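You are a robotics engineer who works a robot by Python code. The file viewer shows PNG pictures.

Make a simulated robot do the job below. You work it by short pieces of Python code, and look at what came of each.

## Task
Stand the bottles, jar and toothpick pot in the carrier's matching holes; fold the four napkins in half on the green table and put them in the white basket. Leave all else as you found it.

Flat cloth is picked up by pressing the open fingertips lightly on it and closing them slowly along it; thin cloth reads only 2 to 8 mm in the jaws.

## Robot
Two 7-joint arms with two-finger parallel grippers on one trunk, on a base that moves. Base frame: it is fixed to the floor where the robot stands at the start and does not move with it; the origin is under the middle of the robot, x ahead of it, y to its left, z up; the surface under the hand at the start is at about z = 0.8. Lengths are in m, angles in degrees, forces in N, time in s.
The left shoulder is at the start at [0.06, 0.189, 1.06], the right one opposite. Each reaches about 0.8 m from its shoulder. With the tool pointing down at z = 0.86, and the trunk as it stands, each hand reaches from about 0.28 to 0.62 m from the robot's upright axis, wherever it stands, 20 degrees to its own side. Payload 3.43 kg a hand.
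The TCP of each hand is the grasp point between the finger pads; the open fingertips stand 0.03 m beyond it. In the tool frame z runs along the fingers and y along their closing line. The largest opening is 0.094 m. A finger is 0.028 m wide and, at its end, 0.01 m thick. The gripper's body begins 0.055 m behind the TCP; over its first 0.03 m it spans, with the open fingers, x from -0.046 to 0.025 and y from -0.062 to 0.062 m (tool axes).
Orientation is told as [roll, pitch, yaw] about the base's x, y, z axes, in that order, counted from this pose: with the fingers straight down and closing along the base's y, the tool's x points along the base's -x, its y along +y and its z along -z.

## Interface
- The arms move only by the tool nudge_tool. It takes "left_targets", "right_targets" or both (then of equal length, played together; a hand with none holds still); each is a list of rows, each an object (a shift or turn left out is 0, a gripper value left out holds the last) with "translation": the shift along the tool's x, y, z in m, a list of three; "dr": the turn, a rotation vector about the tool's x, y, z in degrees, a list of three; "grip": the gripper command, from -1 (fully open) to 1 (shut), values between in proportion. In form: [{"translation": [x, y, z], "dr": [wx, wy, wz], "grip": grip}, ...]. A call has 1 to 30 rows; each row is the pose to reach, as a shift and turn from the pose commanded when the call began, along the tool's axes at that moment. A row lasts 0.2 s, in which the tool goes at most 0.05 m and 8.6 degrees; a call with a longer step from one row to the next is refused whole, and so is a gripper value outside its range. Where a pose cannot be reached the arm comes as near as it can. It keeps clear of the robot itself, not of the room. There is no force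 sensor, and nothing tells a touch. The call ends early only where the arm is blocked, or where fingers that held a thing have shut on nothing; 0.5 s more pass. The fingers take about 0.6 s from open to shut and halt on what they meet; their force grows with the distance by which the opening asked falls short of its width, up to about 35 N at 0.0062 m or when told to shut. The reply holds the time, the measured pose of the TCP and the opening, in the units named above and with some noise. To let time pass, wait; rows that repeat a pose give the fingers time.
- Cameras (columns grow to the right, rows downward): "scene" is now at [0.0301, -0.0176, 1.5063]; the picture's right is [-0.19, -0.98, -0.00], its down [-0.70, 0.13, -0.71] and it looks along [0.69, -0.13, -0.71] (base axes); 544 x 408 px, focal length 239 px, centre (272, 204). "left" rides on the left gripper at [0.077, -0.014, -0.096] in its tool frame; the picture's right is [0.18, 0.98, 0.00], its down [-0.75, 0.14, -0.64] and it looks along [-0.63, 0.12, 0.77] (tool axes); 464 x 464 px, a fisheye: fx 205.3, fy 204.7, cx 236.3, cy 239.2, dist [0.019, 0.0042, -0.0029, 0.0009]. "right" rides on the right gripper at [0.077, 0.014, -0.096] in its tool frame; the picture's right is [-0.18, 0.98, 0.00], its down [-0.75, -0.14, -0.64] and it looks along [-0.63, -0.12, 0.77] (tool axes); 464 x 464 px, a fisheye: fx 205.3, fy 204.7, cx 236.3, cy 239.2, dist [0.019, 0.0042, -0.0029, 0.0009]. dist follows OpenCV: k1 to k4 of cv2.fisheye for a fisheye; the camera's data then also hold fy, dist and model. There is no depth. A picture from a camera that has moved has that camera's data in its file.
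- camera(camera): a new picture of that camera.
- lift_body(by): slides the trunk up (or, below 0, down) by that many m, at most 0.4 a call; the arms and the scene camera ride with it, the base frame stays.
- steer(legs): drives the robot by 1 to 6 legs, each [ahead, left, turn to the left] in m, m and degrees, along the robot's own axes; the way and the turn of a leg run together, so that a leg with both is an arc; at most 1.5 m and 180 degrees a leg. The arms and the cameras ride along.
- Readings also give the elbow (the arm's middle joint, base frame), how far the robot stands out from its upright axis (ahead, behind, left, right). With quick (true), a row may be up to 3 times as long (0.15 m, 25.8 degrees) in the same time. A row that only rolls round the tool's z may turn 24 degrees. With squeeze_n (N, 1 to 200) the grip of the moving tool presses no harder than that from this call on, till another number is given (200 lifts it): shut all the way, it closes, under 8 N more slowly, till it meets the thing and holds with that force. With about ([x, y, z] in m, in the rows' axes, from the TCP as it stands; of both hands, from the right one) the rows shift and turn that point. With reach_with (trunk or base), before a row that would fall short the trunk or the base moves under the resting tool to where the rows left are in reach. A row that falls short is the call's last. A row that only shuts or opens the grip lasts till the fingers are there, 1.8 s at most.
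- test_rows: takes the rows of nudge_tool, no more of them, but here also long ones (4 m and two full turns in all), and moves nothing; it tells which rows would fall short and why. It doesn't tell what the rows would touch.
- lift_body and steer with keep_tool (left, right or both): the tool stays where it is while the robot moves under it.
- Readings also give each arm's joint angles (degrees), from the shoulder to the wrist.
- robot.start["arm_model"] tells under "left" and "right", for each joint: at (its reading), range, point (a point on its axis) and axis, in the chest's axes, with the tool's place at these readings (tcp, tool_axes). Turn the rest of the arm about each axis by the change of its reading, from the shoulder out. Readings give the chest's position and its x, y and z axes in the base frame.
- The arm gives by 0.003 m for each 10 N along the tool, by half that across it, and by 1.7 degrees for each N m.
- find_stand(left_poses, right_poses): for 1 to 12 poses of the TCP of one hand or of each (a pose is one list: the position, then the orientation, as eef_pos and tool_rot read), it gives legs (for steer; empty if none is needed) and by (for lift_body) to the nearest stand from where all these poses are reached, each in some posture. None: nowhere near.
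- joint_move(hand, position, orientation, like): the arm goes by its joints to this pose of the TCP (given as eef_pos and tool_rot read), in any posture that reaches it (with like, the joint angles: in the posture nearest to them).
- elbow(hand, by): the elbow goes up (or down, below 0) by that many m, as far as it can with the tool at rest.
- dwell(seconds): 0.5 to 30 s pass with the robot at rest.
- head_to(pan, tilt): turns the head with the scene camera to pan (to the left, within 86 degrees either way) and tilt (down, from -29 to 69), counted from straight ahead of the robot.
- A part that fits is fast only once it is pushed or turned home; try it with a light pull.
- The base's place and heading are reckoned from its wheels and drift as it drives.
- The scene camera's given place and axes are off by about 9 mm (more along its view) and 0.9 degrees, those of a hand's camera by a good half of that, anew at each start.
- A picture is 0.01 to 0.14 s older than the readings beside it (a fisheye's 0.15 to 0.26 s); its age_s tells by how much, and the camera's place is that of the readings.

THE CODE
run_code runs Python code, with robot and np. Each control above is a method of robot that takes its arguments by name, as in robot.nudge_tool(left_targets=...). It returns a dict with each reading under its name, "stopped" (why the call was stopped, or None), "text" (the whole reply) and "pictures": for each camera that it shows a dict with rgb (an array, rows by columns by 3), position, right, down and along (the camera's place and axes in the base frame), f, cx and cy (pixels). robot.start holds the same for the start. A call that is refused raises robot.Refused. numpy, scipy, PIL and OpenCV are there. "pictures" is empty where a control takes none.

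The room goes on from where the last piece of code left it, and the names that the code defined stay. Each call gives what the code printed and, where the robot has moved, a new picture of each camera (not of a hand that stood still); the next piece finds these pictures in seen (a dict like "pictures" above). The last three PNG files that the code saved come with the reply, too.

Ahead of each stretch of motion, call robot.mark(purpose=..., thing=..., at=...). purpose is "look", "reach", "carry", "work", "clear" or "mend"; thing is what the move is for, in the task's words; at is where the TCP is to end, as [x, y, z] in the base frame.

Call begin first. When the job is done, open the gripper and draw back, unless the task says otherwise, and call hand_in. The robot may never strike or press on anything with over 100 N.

Request:
begin()

```text
The code runs in /workdir/runs/start0.
clock: 0.0
left_eef_pos: [0.4011, 0.0891, 1.025]
left_tool_rot: [0.0, 0.3, 0.0]
left_width: 0.0939
left_joint angles: [-16.2, 10.7, 7.8, 106.1, 0.1, 55.6, 16.1]
left_elbow: [0.168, 0.1571, 1.3561]
right_eef_pos: [0.322, -0.2589, 1.0041]
right_tool_rot: [-0.2, 0.3, 0.2]
right_width: 0.0939
right_joint angles: [14.7, -3.6, 12.9, 123.8, -0.4, 47.1, -14.6]
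right_elbow: [0.1082, -0.201, 1.369]
trunk travel left (down, up): [-0.632, 0.358]
robot x, y, heading: [-0.0012, -0.0028, -0.3]
stands out: [0.45, 0.23, 0.27, 0.32]
chest position: [0.001, -0.0004, 1.0596]
chest axes: [[1.0, 0.0, -0.0009], [0.0, 1.0, 0.0004], [0.0009, -0.0004, 1.0]]
head pan, tilt: [-10.9, 45.1]
at 0 s; pictures: scene, right, left
```

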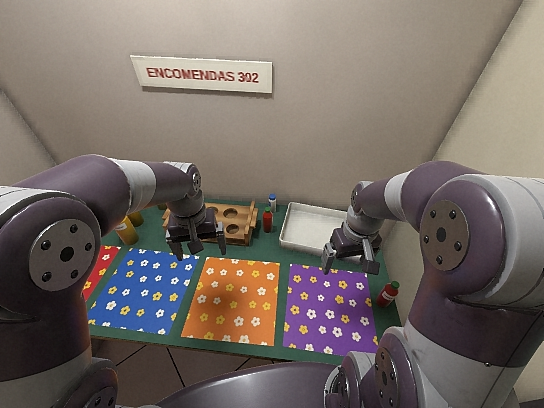

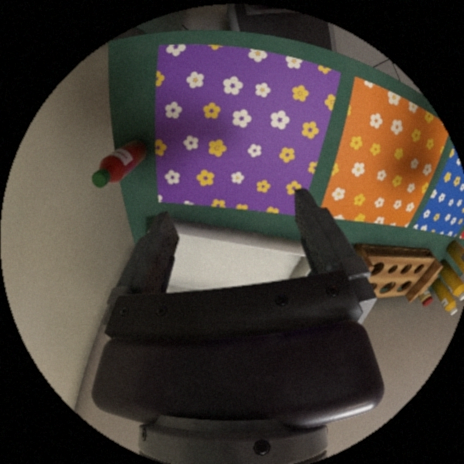

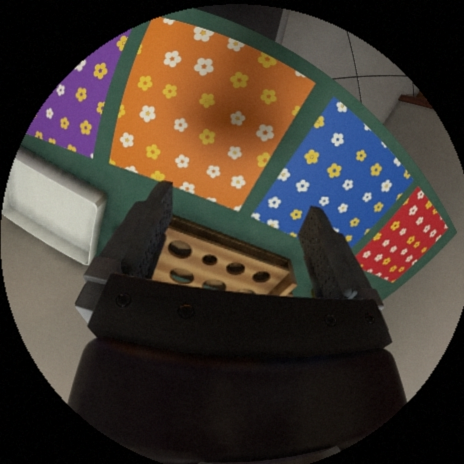

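```python
from PIL import Image
import cv2, json
print(robot.start.keys())
P=robot.start['pictures']
for k,v in P.items():
    print(k,{a:b for a,b in v.items() if a!='rgb'})
def save(img,name,s=2,box=None):
    if box is not None:
        img=img[box[1]:box[3],box[0]:box[2]]
    Image.fromarray(cv2.resize(img,None,fx=s,fy=s,interpolation=cv2.INTER_CUBIC)).save(name)
save(P['scene']['rgb'],'a.png',4,(70,170,420,380))
save(P['right']['rgb'],'b.png',3)
save(P['left']['rgb'],'c.png',3)
print(robot.start['arm_model'])
print([m for m in dir(robot) if not m.startswith('_')])
```

```text
dict_keys(['stopped', 'text', 'clock', 'left_eef_pos', 'left_tool_rot', 'left_width', 'left_joint angles', 'left_elbow', 'right_eef_pos', 'right_tool_rot', 'right_width', 'right_joint angles', 'right_elbow', 'trunk travel left (down, up)', 'robot x, y, heading', 'stands out', 'chest position', 'chest axes', 'head pan, tilt', 'pictures', 'arm_model'])
scene {'position': array([ 0.0301, -0.0176,  1.5063]), 'right': array([-1.887e-01, -9.820e-01, -2.000e-04]), 'down': array([-0.696 ,  0.1339, -0.7055]), 'along': array([ 0.6928, -0.133 , -0.7087]), 'f': 238.9, 'cx': 272.0, 'cy': 204.0, 'age_s': 0.101}
right {'position': array([ 0.2453, -0.2444,  1.1002]), 'right': array([ 0.1806,  0.9836, -0.005 ]), 'down': array([ 0.7581, -0.136 ,  0.6378]), 'along': array([ 0.6267, -0.1189, -0.7702]), 'f': 205.3, 'cx': 236.3, 'cy': 239.2, 'fy': 204.7, 'dist': array([ 0.019 ,  0.0042, -0.0029,  0.0009]), 'model': 'fisheye', 'age_s': 0.184}
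left {'position': array([0.3246, 0.0751, 1.1212]), 'right': array([-1.834e-01,  9.831e-01,  1.000e-04]), 'down': array([0.7574, 0.1412, 0.6375]), 'along': array([ 0.6267,  0.117 , -0.7705]), 'f': 205.3, 'cx': 236.3, 'cy': 239.2, 'fy': 204.7, 'dist': array([ 0.019 ,  0.0042, -0.0029,  0.0009]), 'model': 'fisheye', 'age_s': 0.176}
{'left': {'at': [-16.24, 10.7, 7.77, 106.11, 0.15, 55.62, 16.14], 'range': [[-129.0, 129.0], [-18.0, 155.0], [-26.0, 95.0], [2.0, 147.0], [-164.0, 164.0], [-115.0, 55.0], [-172.0, 172.0]], 'point': [[0.0591, 0.1892, -0.0996], [0.059, 0.1893, 0.0004], [0.0872, 0.1811, 0.1564], [0.1669, 0.1579, 0.2961], [0.2542, 0.1324, 0.2756], [0.3997, 0.09, 0.1714], [0.3995, 0.0899, 0.1014]], 'axis': [[-0.0009, 0.0004, 1.0], [0.2797, 0.9601, -0.0001], [0.2797, 0.9601, -0.0001], [0.2797, 0.9601, -0.0001], [-0.791, 0.2305, 0.5667], [0.2783, 0.9605, -0.0022], [0.003, 0.0014, 1.0]], 'slides': [False, False, False, False, False, False, False], 'tcp': [0.3991, 0.0897, -0.0336], 'tool_axes': [[-1.0, 0.0003, 0.003], [0.0003, 1.0, -0.0014], [-0.003, -0.0014, -1.0]]}, 'right': {'at': [14.69, -3.64, 12.94, 123.84, -0.39, 47.05, -14.65], 'range': [[-129.0, 129.0], [-18.0, 155.0], [-26.0, 95.0], [2.0, 147.0], [-164.0, 164.0], [-115.0, 55.0], [-172.0, 172.0]], 'point': [[0.0591, -0.1884, -0.0995], [0.059, -0.1884, 0.0005], [0.0491, -0.1858, 0.159], [0.1069, -0.2009, 0.3101], [0.1909, -0.223, 0.2763], [0.3209, -0.257, 0.1507], [0.3206, -0.2574, 0.0807]], 'axis': [[0.0009, -0.0004, -1.0], [0.2536, 0.9673, -0.0002], [0.2536, 0.9673, -0.0002], [0.2536, 0.9673, -0.0002], [0.7065, -0.1854, -0.683], [0.2491, 0.9685, -0.0051], [-0.0035, -0.0044, -1.0]], 'slides': [False, False, False, False, False, False, False], 'tcp': [0.3202, -0.2579, -0.0543], 'tool_axes': [[-1.0, -0.0038, 0.0035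], [-0.0038, 1.0, -0.0044], [-0.0035, -0.0044, -1.0]]}}
['Refused', 'start']
at 0 s; pictures: a.png, b.png, c.png
```

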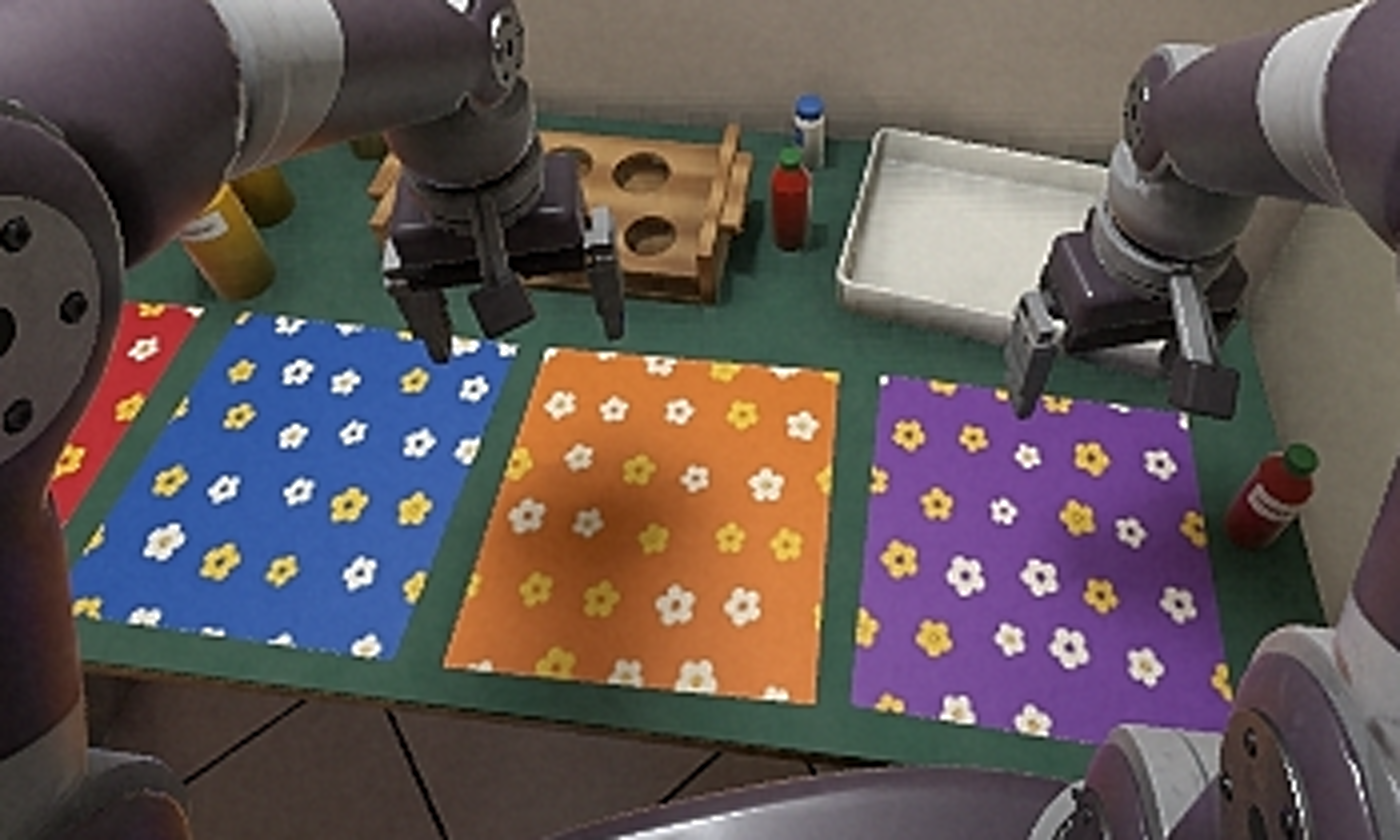

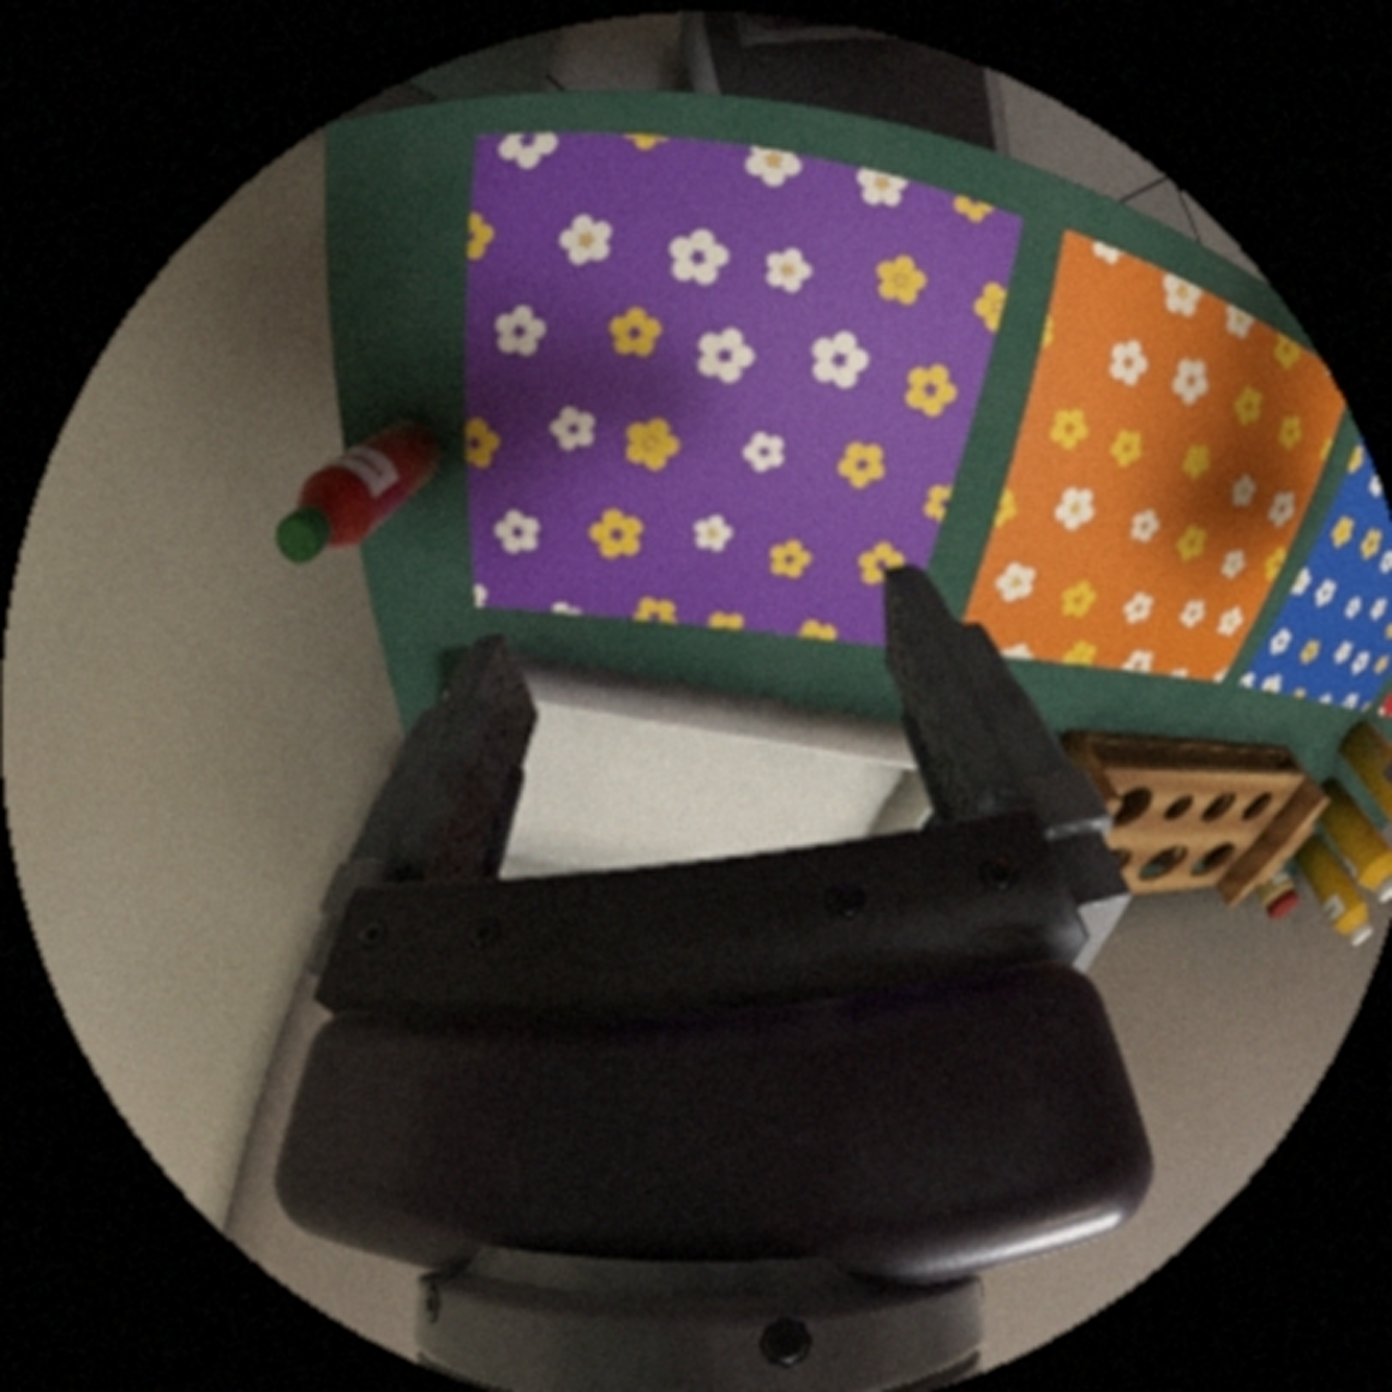

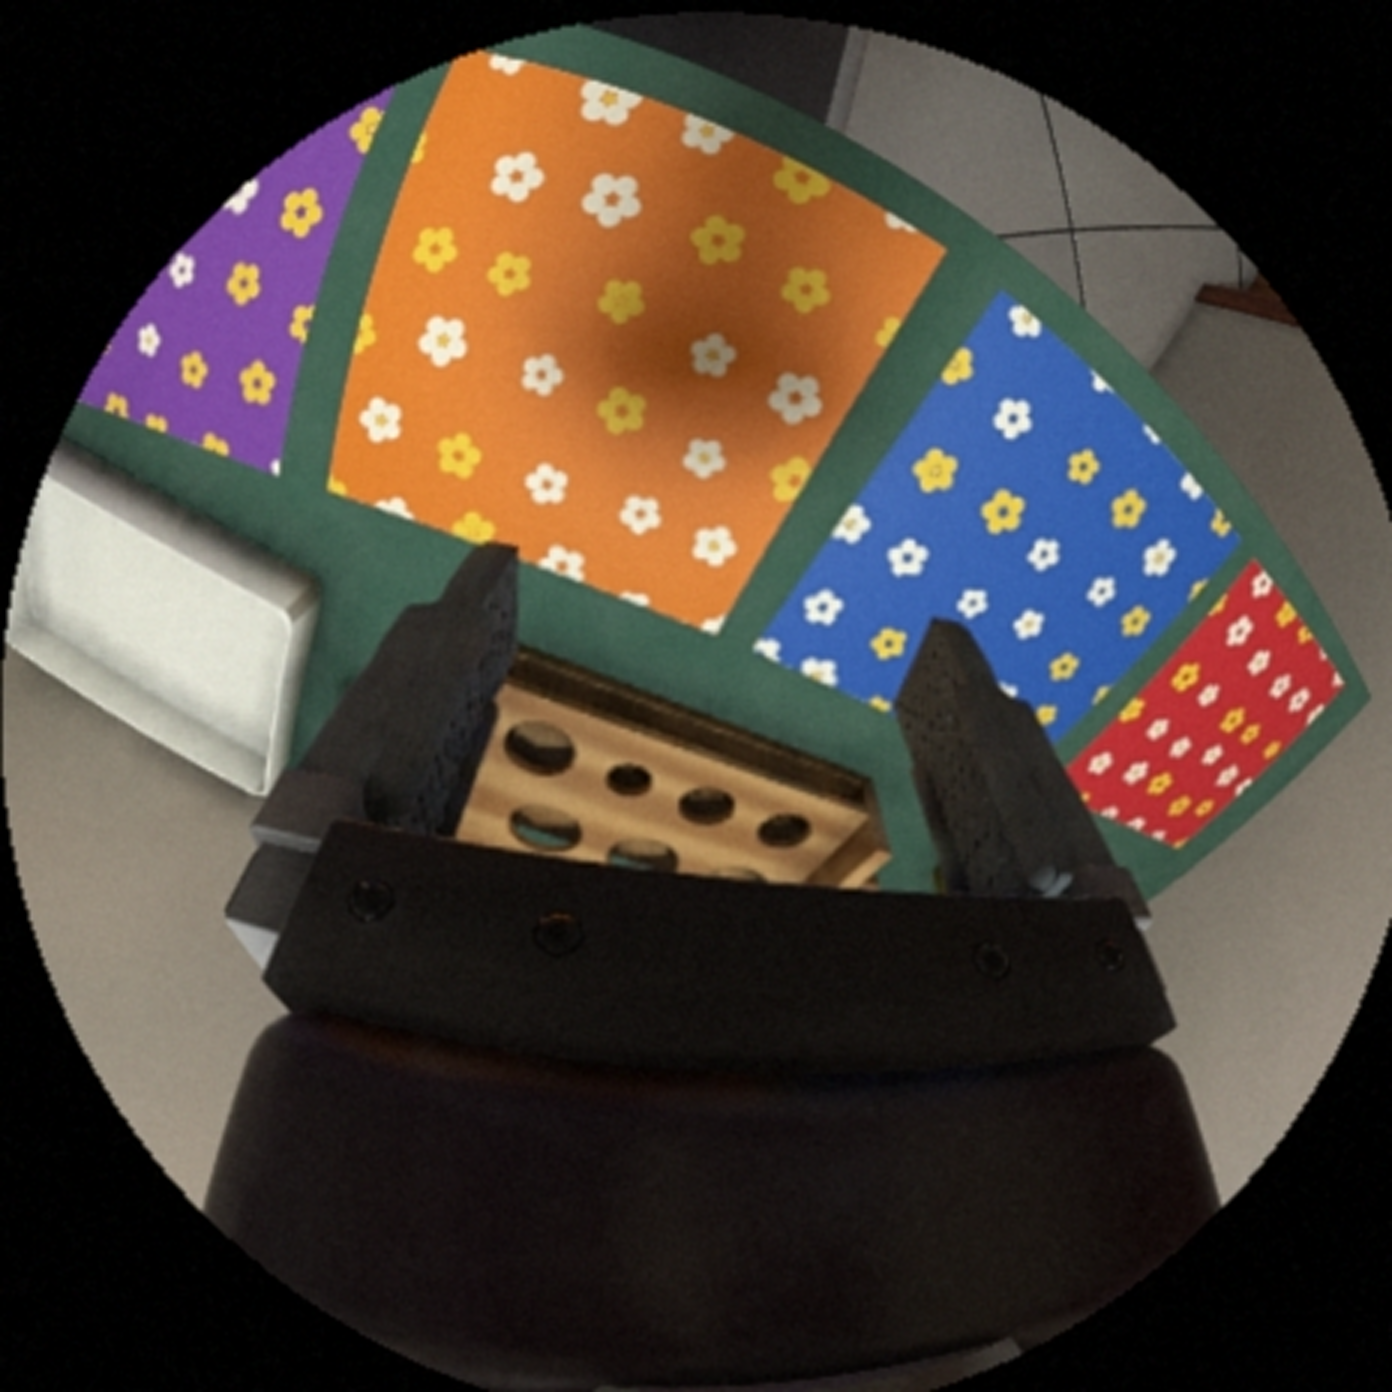

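```python
from scipy.spatial.transform import Rotation as Rot
from scipy.optimize import least_squares
np.set_printoptions(precision=4,suppress=True,linewidth=150)
def camR(c): 
    M=np.array([c['right'],c['down'],c['along']]).T
    u,s,vt=np.linalg.svd(M); return u@vt
def ray(c,uv):
    uv=np.asarray(uv,float)
    if c.get('model')=='fisheye':
        x=(uv[0]-c['cx'])/c['f']; y=(uv[1]-c['cy'])/c['fy']
        td=np.hypot(x,y); k=c['dist']; t=td
        for _ in range(20):
            f=t*(1+k[0]*t**2+k[1]*t**4+k[2]*t**6+k[3]*t**8)-td
            df=1+3*k[0]*t**2+5*k[1]*t**4+7*k[2]*t**6+9*k[3]*t**8
            t-=f/df
        d=np.array([x/max(td,1e-9)*np.sin(t),y/max(td,1e-9)*np.sin(t),np.cos(t)])
    else:
        d=np.array([(uv[0]-c['cx'])/c['f'],(uv[1]-c['cy'])/c['f'],1.]); d/=np.linalg.norm(d)
    return camR(c)@d
def proj(c,Pw):
    Pw=np.asarray(Pw,float); q=(Pw-c['position'])@camR(c)
    if c.get('model')=='fisheye':
        r=np.hypot(q[...,0],q[...,1]); t=np.arctan2(r,q[...,2]); k=c['dist']
        td=t*(1+k[0]*t**2+k[1]*t**4+k[2]*t**6+k[3]*t**8); r=np.maximum(r,1e-9)
        return np.stack([c['cx']+c['f']*td*q[...,0]/r,c['cy']+c['fy']*td*q[...,1]/r],-1)
    z=np.where(q[...,2]>1e-3,q[...,2],1e-3)
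    return np.stack([c['cx']+c['f']*q[...,0]/z,c['cy']+c['f']*q[...,1]/z],-1)
def onz(c,uv,z):
    d=ray(c,uv); return c['position']+d*(z-c['position'][2])/d[2]
def tri(obs):
    A=np.zeros((3,3)); b=np.zeros(3)
    for c,uv in obs:
        d=ray(c,uv); M=np.eye(3)-np.outer(d,d); A+=M; b+=M@c['position']
    p=np.linalg.solve(A,b)
    return p,[float(np.round(np.linalg.norm(proj(c,p)-np.array(uv)),1)) for c,uv in obs]
def ortho(c,z,xr,yr,res=0.001):
    xs=np.arange(xr[1],xr[0],-res); ys=np.arange(yr[1],yr[0],-res)
    X,Y=np.meshgrid(xs,ys,indexing='ij')
    uv=proj(c,np.stack([X,Y,np.full_like(X,z)],-1)).astype(np.float32)
    return cv2.remap(c['rgb'],uv[...,0],uv[...,1],cv2.INTER_CUBIC)
def grid(img,xr,yr,res,step=0.05):
    img=img.copy()
    for x in np.arange(np.ceil(xr[0]/step)*step,xr[1],step):
        r=int(round((xr[1]-x)/res)); cv2.line(img,(0,r),(12,r),(255,255,0),1); cv2.putText(img,'%.2f'%x,(14,r+4),0,0.4,(255,255,0),1)
        for y in np.arange(np.ceil(yr[0]/step)*step,yr[1],step):
            cc=int(round((yr[1]-y)/res)); cv2.drawMarker(img,(cc,r),(0,255,255),cv2.MARKER_CROSS,5,1)
    for y in np.arange(np.ceil(yr[0]/step)*step,yr[1],step):
        cc=int(round((yr[1]-y)/res)); cv2.putText(img,'%.2f'%y,(cc-16,12),0,0.4,(255,255,0),1)
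    return img
S0,R0,L0=P['scene'],P['right'],P['left']
def sc(u,v): return (70+(u+.5)/4-.5,170+(v+.5)/4-.5)
def h3(u,v): return ((u+.5)/3-.5,(v+.5)/3-.5)
pts={'orFR':[(S0,sc(839,372)),(R0,h3(963,624)),(L0,h3(328,489))],
'orFL':[(S0,sc(547,347)),(R0,h3(1226,682)),(L0,h3(718,634))],
'orNL':[(S0,sc(444,666)),(L0,h3(947,250))],
'orNR':[(S0,sc(815,704)),(R0,h3(1065,230))],
'puNL':[(S0,sc(852,706)),(R0,h3(1023,217))],
'puFL':[(S0,sc(880,375)),(L0,h3(279,475))],
'puFR':[(S0,sc(1187,413)),(R0,h3(476,607))],
'blNR':[(S0,sc(394,660)),(L0,h3(1002,290))],
'blFR':[(S0,sc(520,344)),(L0,h3(752,648)),(R0,h3(1238,686))]}
for k,o in pts.items(): print(k,*tri(o))
```

```text
orFR [ 0.4485 -0.1273  0.7977] [1.7, 1.5, 3.6]
orFL [0.5288 0.1191 0.7863] [1.4, 2.4, 0.9]
orNL [0.2738 0.1841 0.8009] [0.6, 1.1]
orNR [ 0.2181 -0.0546  0.7646] [1.9, 2.9]
puNL [ 0.2123 -0.0793  0.7635] [1.9, 3.0]
puFL [ 0.435  -0.1554  0.8105] [1.9, 3.5]
puFR [ 0.0823 -0.0639  1.4242] [33.7, 1785.6]
blNR [0.2836 0.2175 0.8016] [0.5, 0.9]
blFR [0.5406 0.144  0.7796] [1.3, 1.3, 2.6]
at 0 s; pictures: none, as the robot has not moved
```

```python
xr=(0.0,0.95); yr=(-0.6,0.9)
for n,c in (('a',S0),('b',R0),('c',L0)):
    Image.fromarray(grid(ortho(c,0.8,xr,yr,0.001),xr,yr,0.001,0.1)).save(n+'.png')
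```

```text
at 0 s; pictures: a.png, b.png, c.png
```

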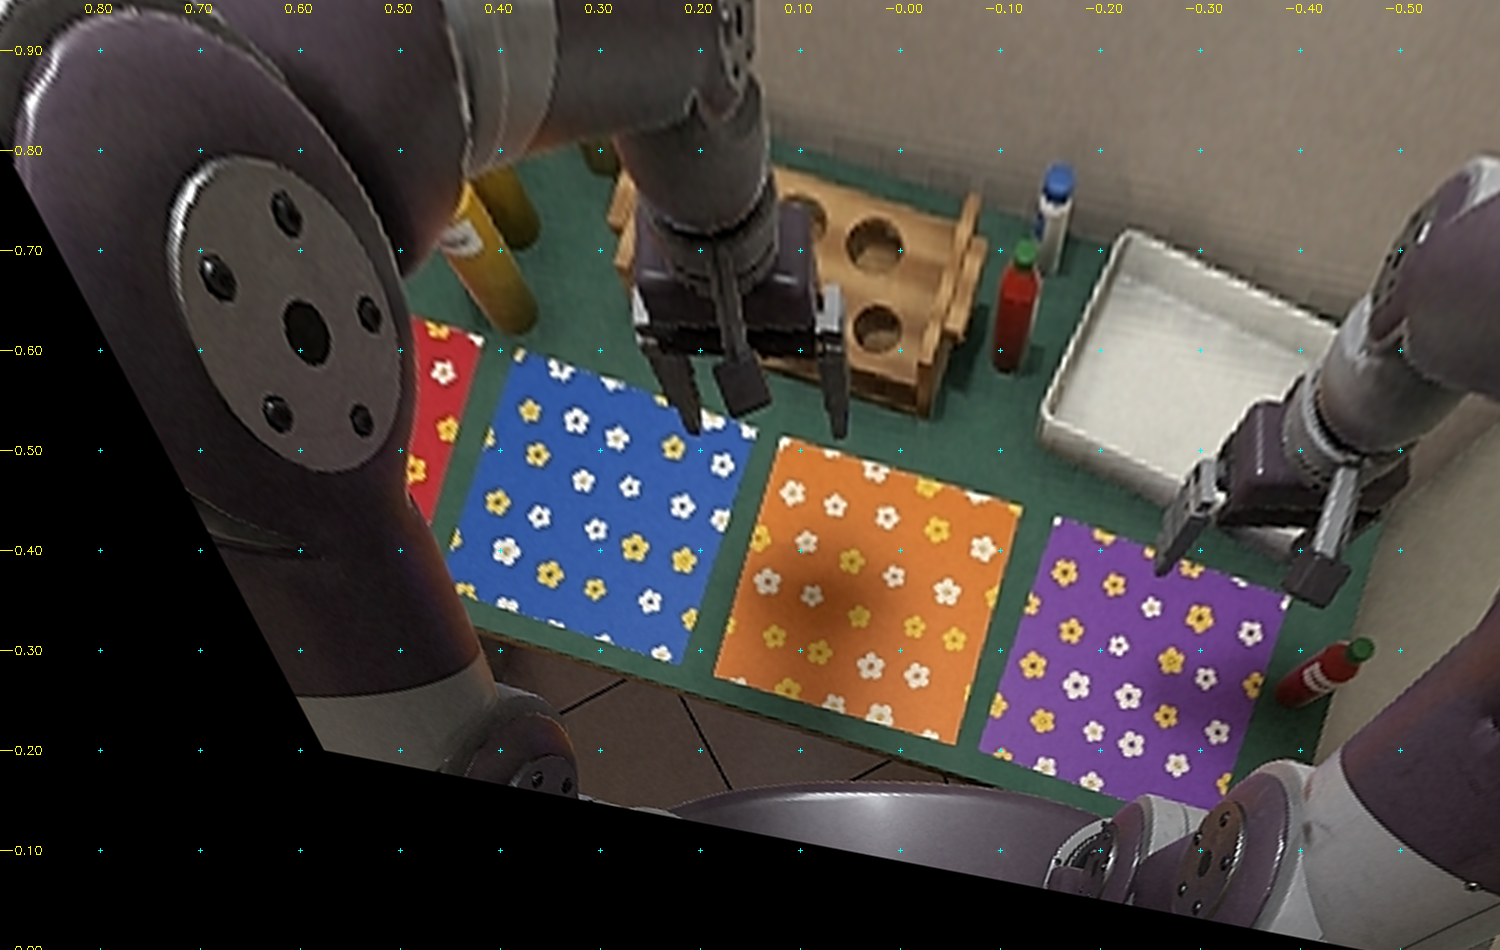

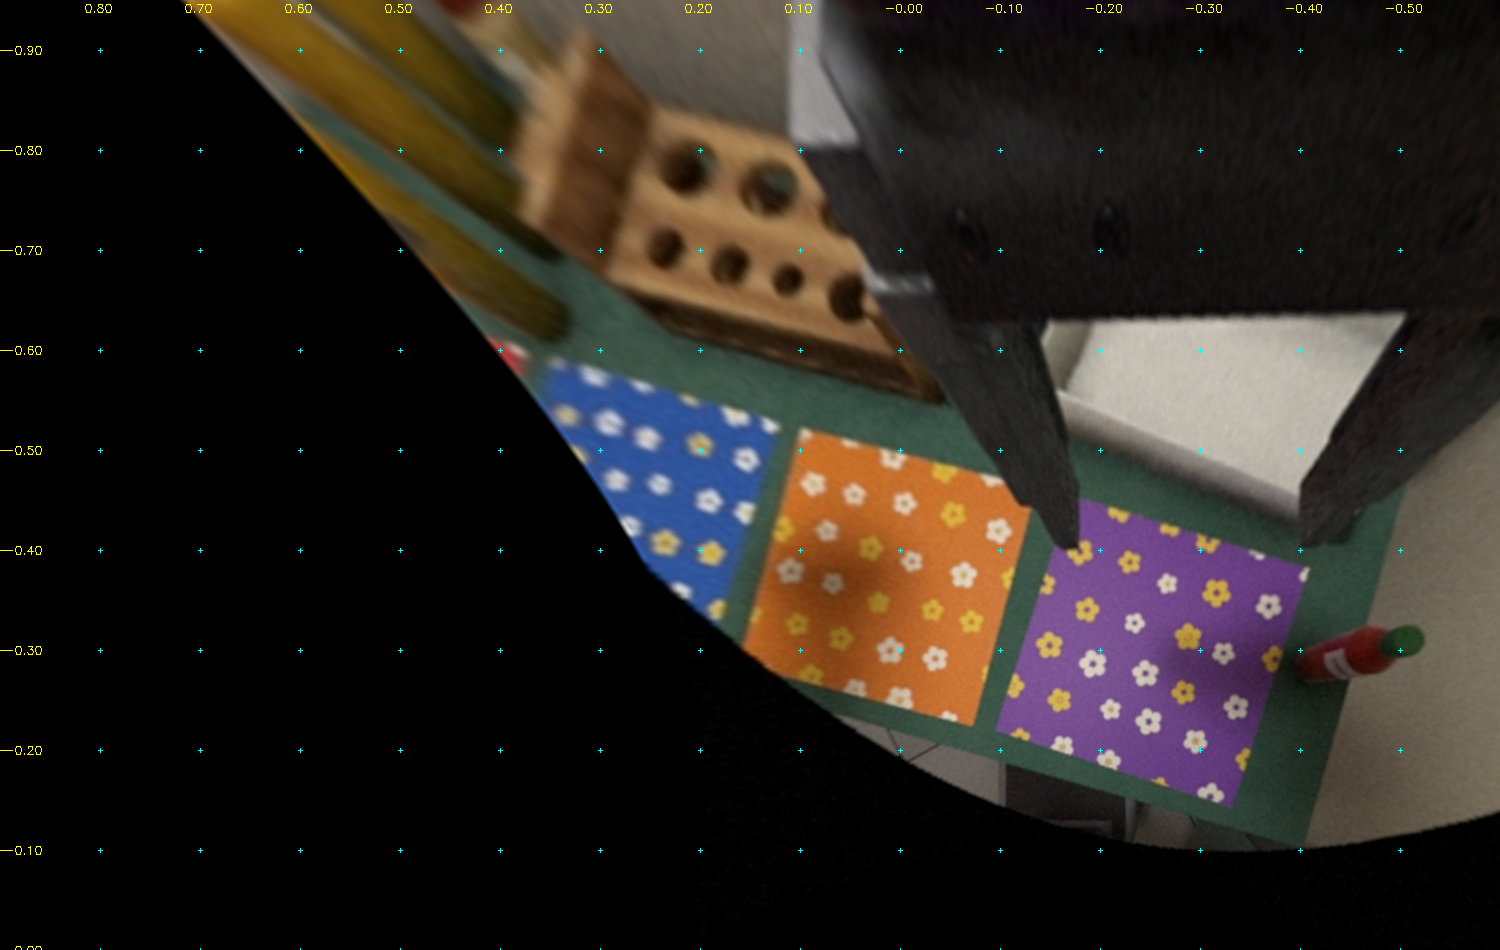

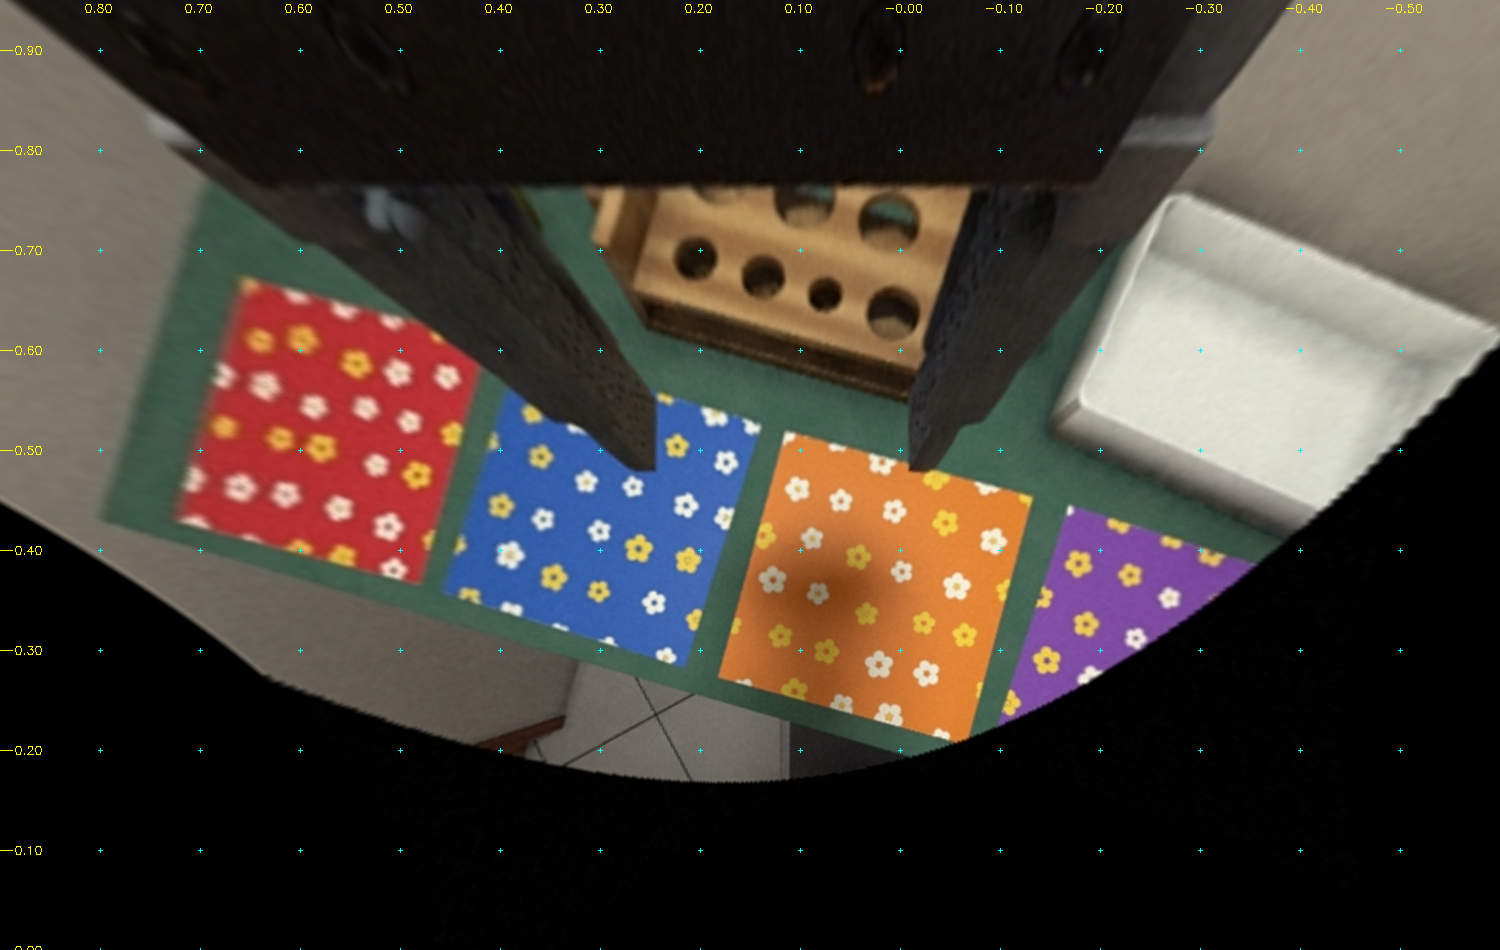

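```python
def snap(cam,n=6):
    rs=[robot.camera(camera=cam) for _ in range(n)]
    ps=[r['pictures'][cam] for r in rs]
    c=dict(ps[-1]); c['rgb']=np.clip(np.mean([p['rgb'].astype(float) for p in ps],0)+.5,0,255).astype(np.uint8)
    for k in ('position','right','down','along'): c[k]=np.mean([p[k] for p in ps],0)
    c['cam']=cam; c['read']={k:v for k,v in rs[-1].items() if k not in('pictures','text')}
    return c,rs
S0,rs=snap('scene'); print(rs[-1]['text']); print([r['pictures']['scene']['position'] for r in rs])
R0,rs=snap('right'); print([r['pictures']['right']['position'] for r in rs])
L0,rs=snap('left')
def gam(img,g=0.7): return (255*(img/255.)**g).astype(np.uint8)
save(gam(R0['rgb']),'a.png',10,(344,225,464,330))
save(gam(S0['rgb']),'b.png',10,(230,180,330,260))
save(gam(R0['rgb']),'c.png',10,(80,125,170,200))
```

```text
taken
[array([ 0.0301, -0.0176,  1.5063]), array([ 0.0301, -0.0176,  1.5063]), array([ 0.0301, -0.0176,  1.5063]), array([ 0.0301, -0.0176,  1.5063]), array([ 0.0301, -0.0176,  1.5063]), array([ 0.0301, -0.0176,  1.5063])]
[array([ 0.2453, -0.2444,  1.1002]), array([ 0.2453, -0.2444,  1.1002]), array([ 0.2453, -0.2444,  1.1002]), array([ 0.2453, -0.2444,  1.1002]), array([ 0.2453, -0.2444,  1.1002]), array([ 0.2453, -0.2444,  1.1002])]
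at 0 s; pictures: a.png, b.png, c.png
```

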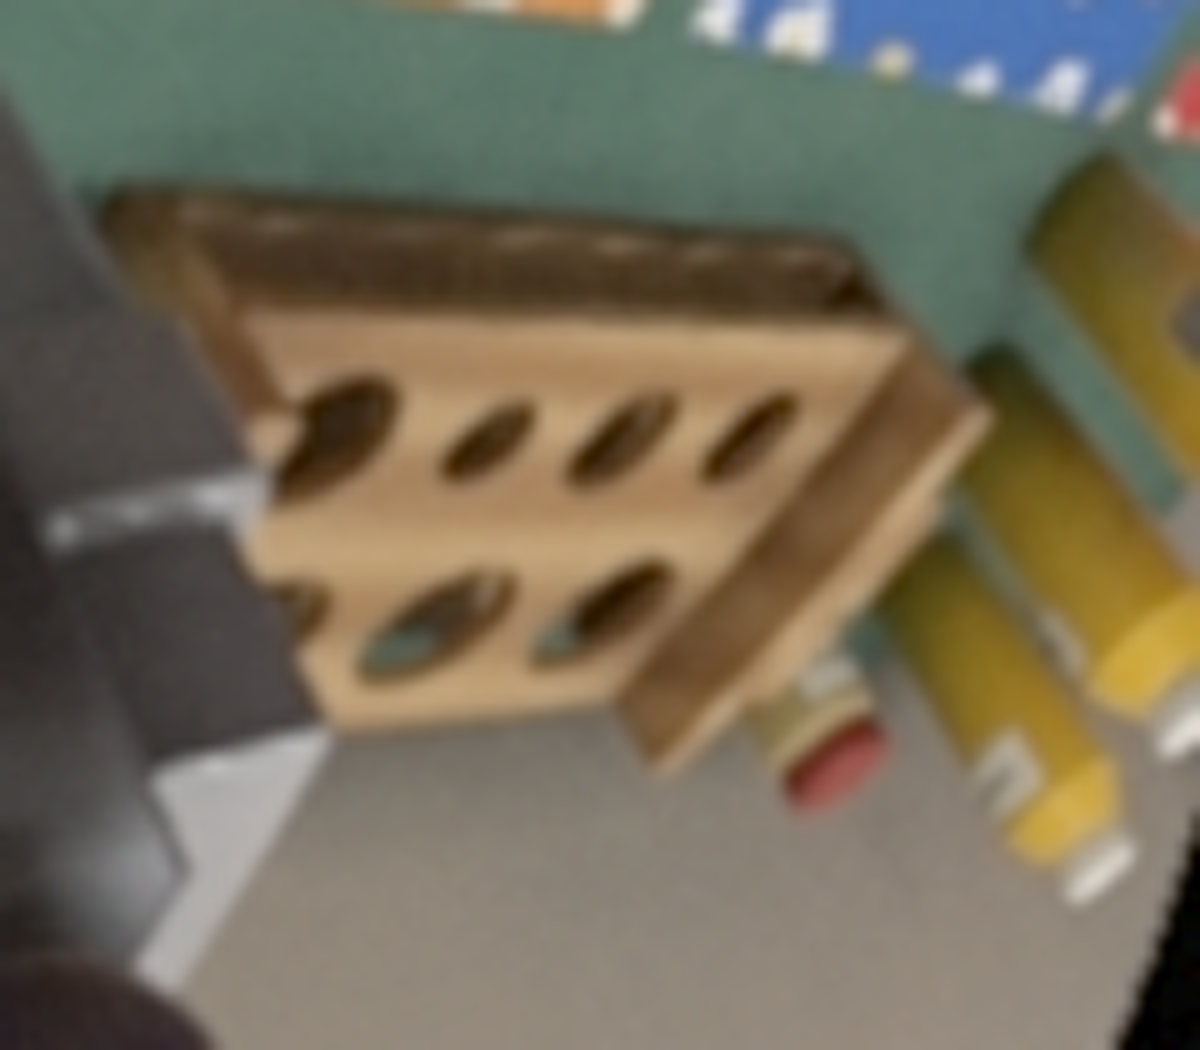

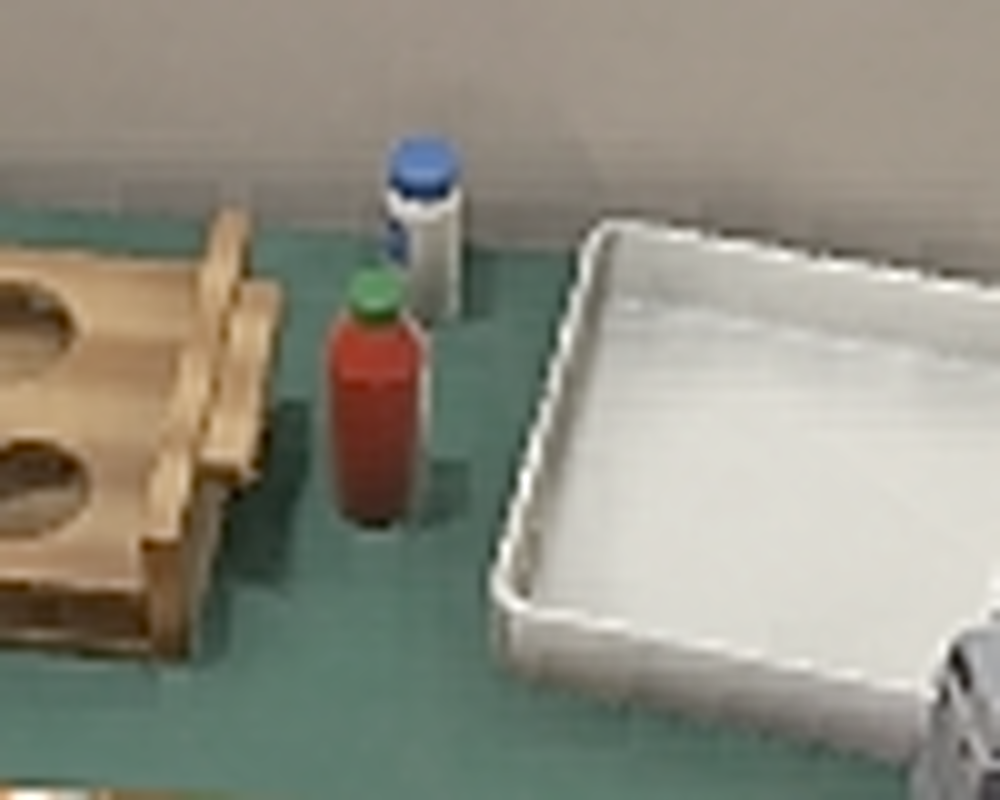

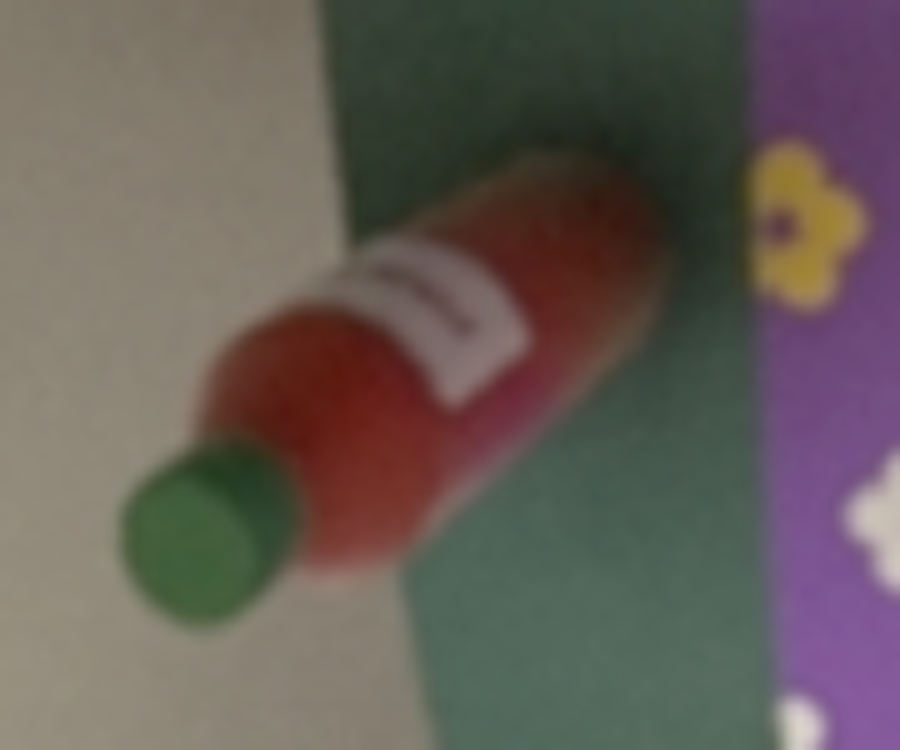

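```python
from scipy import ndimage as ndi
def flowers(c,z=0.8,xr=(0.08,0.72),yr=(-0.45,0.78),res=0.001,dbg=None):
    o=ortho(c,z,xr,yr,res)
    f=o.astype(float)
    # green channel is high for white and yellow on all four grounds
    g=f[...,1]**1.0
    rg=np.minimum(f[...,0],f[...,1])
    bg=ndi.grey_opening(cv2.GaussianBlur(rg,(0,0),1),size=(41,41))
    top=ndi.grey_dilation(cv2.GaussianBlur(rg,(0,0),1.5),size=(25,25))
    m=(rg>(bg+top)/2)&(top-bg>0.2*top)&(top>50)
    m=ndi.binary_fill_holes(ndi.binary_closing(m,iterations=1))
    lab,n=ndi.label(m); out=[]
    for i,sl in enumerate(ndi.find_objects(lab)):
        mm=lab[sl]==i+1; a=mm.sum()
        if a<230 or a>750: continue
        yy,xx=np.nonzero(mm); C=np.cov(yy,xx); e=np.linalg.eigvalsh(C)
        if e[1]/e[0]>1.35 or a/(4*np.pi*np.sqrt(e[0]*e[1]))<0.85: continue
        r,cc=yy.mean()+sl[0].start,xx.mean()+sl[1].start
        # ring must be one saturated ground colour
        ang=np.linspace(0,2*np.pi,24,endpoint=False); rad=np.sqrt(a/np.pi)*1.25+2
        rr=np.clip((r+rad*np.sin(ang)).round().astype(int),0,o.shape[0]-1); c2=np.clip((cc+rad*np.cos(ang)).round().astype(int),0,o.shape[1]-1)
        ring=f[rr,c2]; ch=ring/np.maximum(ring.sum(1,keepdims=True),1); med=np.median(ch,0)
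        if med.max()-med.min()<0.17 or med[1]>0.37 or np.abs(ch-med).max()>0.11: continue
        p=np.array([xr[1]-r*res,yr[1]-cc*res,z]); out.append((p,proj(c,p)))
        if dbg: cv2.circle(o,(int(round(cc)),int(round(r))),16,(0,255,0),1)
    if dbg: Image.fromarray(o).save(dbg)
    return out
F={n:flowers(c,dbg=n+'.png') for n,c in (('a',S0),('b',R0),('c',L0))}
print({k:len(v) for k,v in F.items()})
```

```text
{'a': 55, 'b': 43, 'c': 55}
at 0 s; pictures: a.png, b.png, c.png
```

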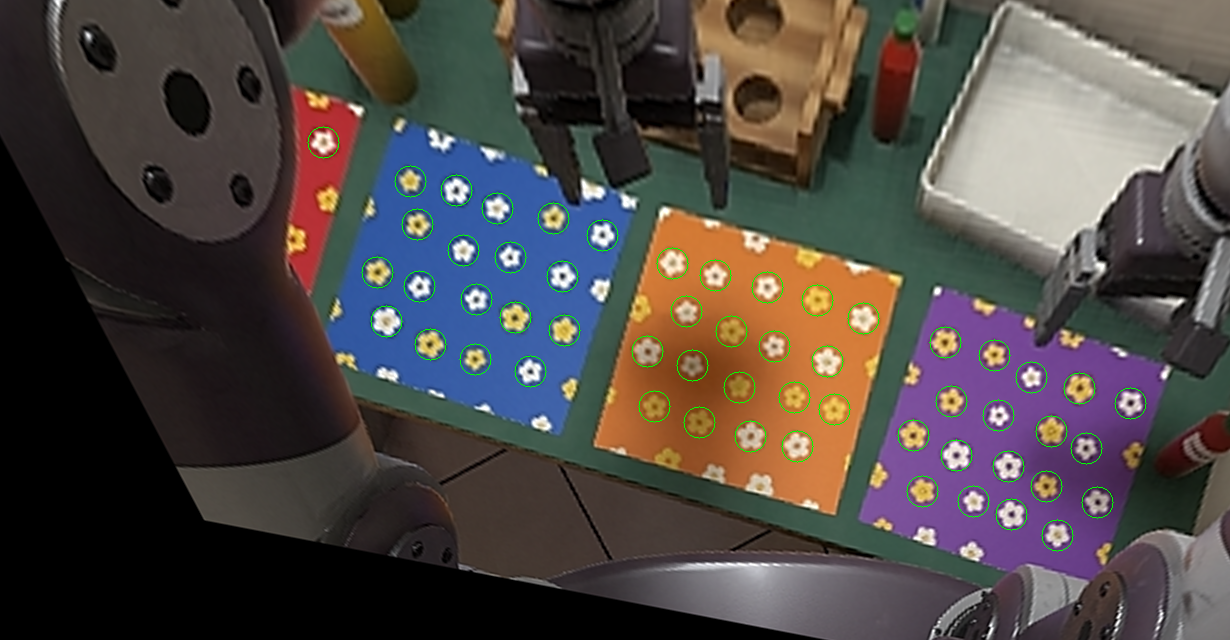

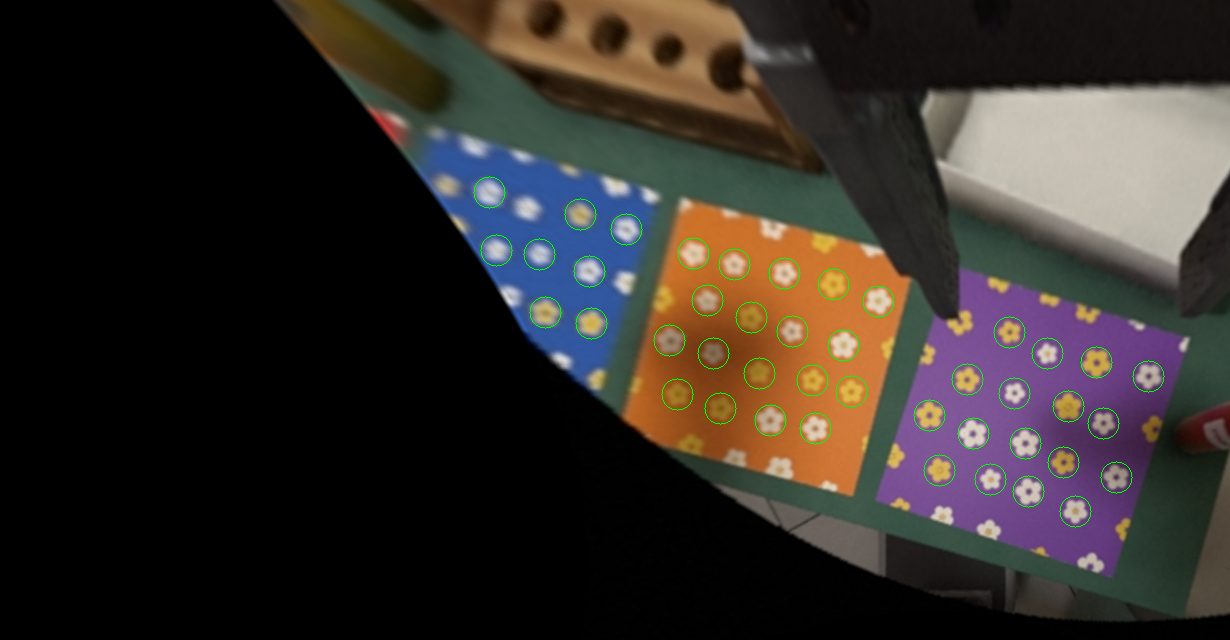

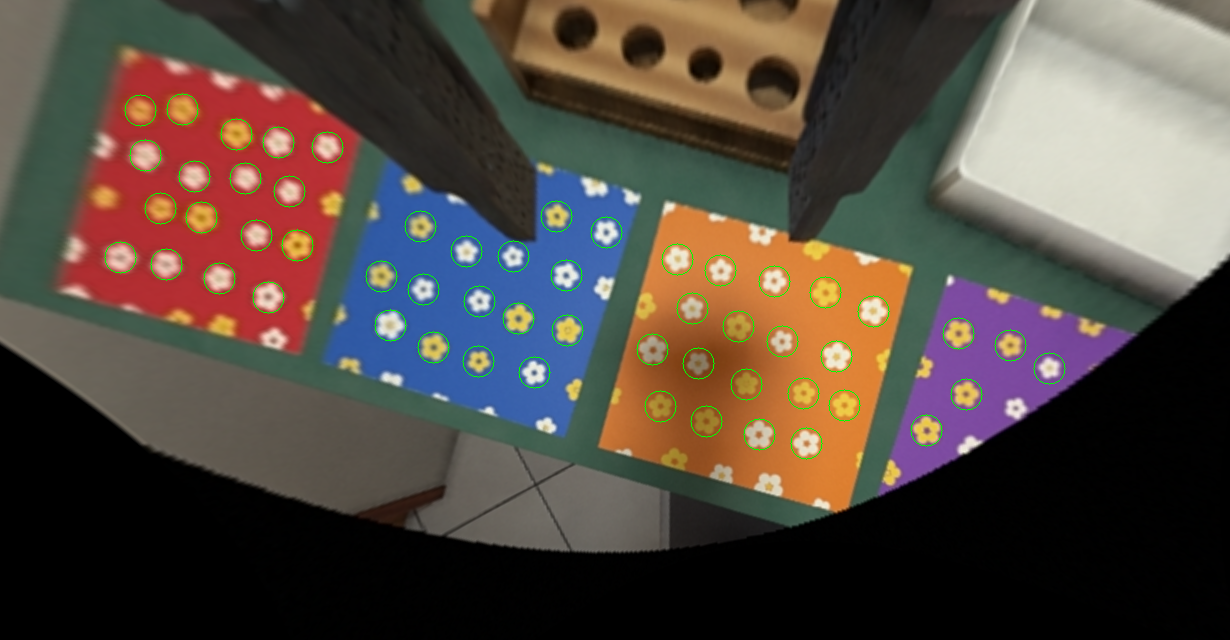

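```python
from scipy.spatial import cKDTree
def withpose(c,pos,R):
    d=dict(c); d['position']=np.array(pos); d['right'],d['down'],d['along']=R[:,0],R[:,1],R[:,2]; return d
def offs(c,d):  # offset in camera frame
    R=camR(c); return withpose(c,c['position']+R@d[:3],R@Rot.from_rotvec(d[3:6]).as_matrix())
def match(A,B,rad=0.04):
    # A: new pts, B: map. best shift, then affine ICP
    t=cKDTree(B); best=None
    for dx in np.arange(-rad,rad+1e-6,0.003):
        for dy in np.arange(-rad,rad+1e-6,0.003):
            d,_=t.query(A+[dx,dy]); s=np.exp(-(d/0.007)**2).sum()
            if best is None or s>best[0]: best=(s,dx,dy)
    Q=A+best[1:]
    for it in range(10):
        d,i=t.query(Q); ok=d<0.011
        if ok.sum()>=8:
            H=np.c_[A,np.ones(len(A))]; M=np.linalg.lstsq(H[ok],B[i[ok]],rcond=None)[0]; Q=H@M
        elif ok.sum()>=1: Q=A+(B[i[ok]]-A[ok]).mean(0)
    d,i=t.query(Q); return np.where(d<0.007,i,-1),Q
LM=np.array([p[:2] for p,_ in F['a']])
views=[dict(c=S0,cam='scene',stand=0,obs=[(i,uv) for i,(p,uv) in enumerate(F['a'])])]
for n,c in (('c',L0),('b',R0)):
    A=np.array([p[:2] for p,_ in F[n]]); idx,Q=match(A,LM); obs=[]
    print(n,(idx>=0).sum(),len(idx))
    for j,i in enumerate(idx):
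        if i<0: LM=np.vstack([LM,Q[j]]); i=len(LM)-1
        obs.append((i,F[n][j][1]))
    views.append(dict(c=c,cam=c['cam'],stand=0,obs=obs))
def BA0():
    n=len(LM)
    def res(x):
        z=x[0]; L=np.c_[x[19:].reshape(-1,2),np.full(n,z)]; r=[[(z-0.8)/0.02]]
        for k,v in enumerate(views):
            d=x[1+6*k:7+6*k]; c=offs(v['c'],d)
            ii=[i for i,_ in v['obs']]; uv=np.array([u for _,u in v['obs']])
            r.append(((proj(c,L[ii])-uv)/0.15).ravel())
            s=(0.006,0.009) if v['cam']=='scene' else (0.004,0.007)
            r.append(d[:3]/s[0]); r.append(d[3:]/s[1])
        return np.concatenate(r)
    s=least_squares(res,np.r_[0.8,np.zeros(18),LM.ravel()],loss='soft_l1'); return s
s=BA0(); print(s.x[0], np.sqrt(np.mean(s.fun**2))*0.15)
for k,v in enumerate(views): d=s.x[1+6*k:7+6*k]; print(v['cam'],d[:3],np.degrees(d[3:]),offs(v['c'],d)['position']-v['c']['position'])
C=np.linalg.inv(s.jac.T@s.jac); print(np.sqrt(np.diag(C))[:19])
```

```text
c 39 55
b 43 43
0.802827703275995 0.055264252881382696
scene [-0.0053 -0.0051  0.0004] [ 0.7124  0.2847 -1.4914] [0.0049 0.0044 0.0033]
left [-0.0028 -0.0001  0.0058] [-0.6756  0.168  -0.1869] [ 0.0041 -0.0021 -0.0045]
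right [-0.0003 -0.0028 -0.0097] [-0.0861  0.5748  0.611 ] [-0.0082  0.0012  0.0057]
[0.0089 0.0038 0.0036 0.0053 0.003  0.0048 0.0047 0.0037 0.0031 0.0069 0.0028 0.0042 0.005  0.0035 0.0033 0.0064 0.002  0.0041 0.0049]
at 0 s; pictures: none, as the robot has not moved
```

```python
RD=np.diag([-1.,1,-1])
def rpy2R(rpy): return Rot.from_euler('xyz',rpy,degrees=True).as_matrix()@RD
def R2rpy(R): return Rot.from_matrix(R@RD.T).as_euler('xyz',degrees=True)
def toolpose(rd,h): return np.array(rd[h+'_eef_pos'],float),rpy2R(rd[h+'_tool_rot'])
for h,c,n in (('left',L0,'a'),('right',R0,'b')):
    p,R=toolpose(c['read'],h)
    print(h,R.T@(c['position']-p),(R.T@camR(c)).T)
    s_=5; box=(110,160,380,300)
    im=cv2.resize(gam(c['rgb'],0.5)[box[1]:box[3],box[0]:box[2]],None,fx=s_,fy=s_,interpolation=cv2.INTER_CUBIC)
    for sy in (-1,1):
        for z in (0.03,0.0,-0.03):
            q=[[x,sy*y,z] for x,y in ((0.014,0.047),(0.014,0.057),(-0.014,0.057),(-0.014,0.047))]
            uv=(proj(c,np.array(q)@R.T+p)-box[:2]+.5)*s_-.5
            cv2.polylines(im,[uv.round().astype(np.int32)],True,(0,255,0),1)
    Image.fromarray(im).save(n+'.png')
```

```text
Traceback (most recent call last):
  File "code7", line 7, in <module>
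    p,R=toolpose(c['read'],h)
        ~~~~~~~~^^^^^^^^^^^^^
  File "code7", line 5, in toolpose
    def toolpose(rd,h): return np.array(rd[h+'_eef_pos'],float),rpy2R(rd[h+'_tool_rot'])
                                        ~~^^^^^^^^^^^^^^
KeyError: 'left_eef_pos'
at 0 s; pictures: none, as the robot has not moved
```

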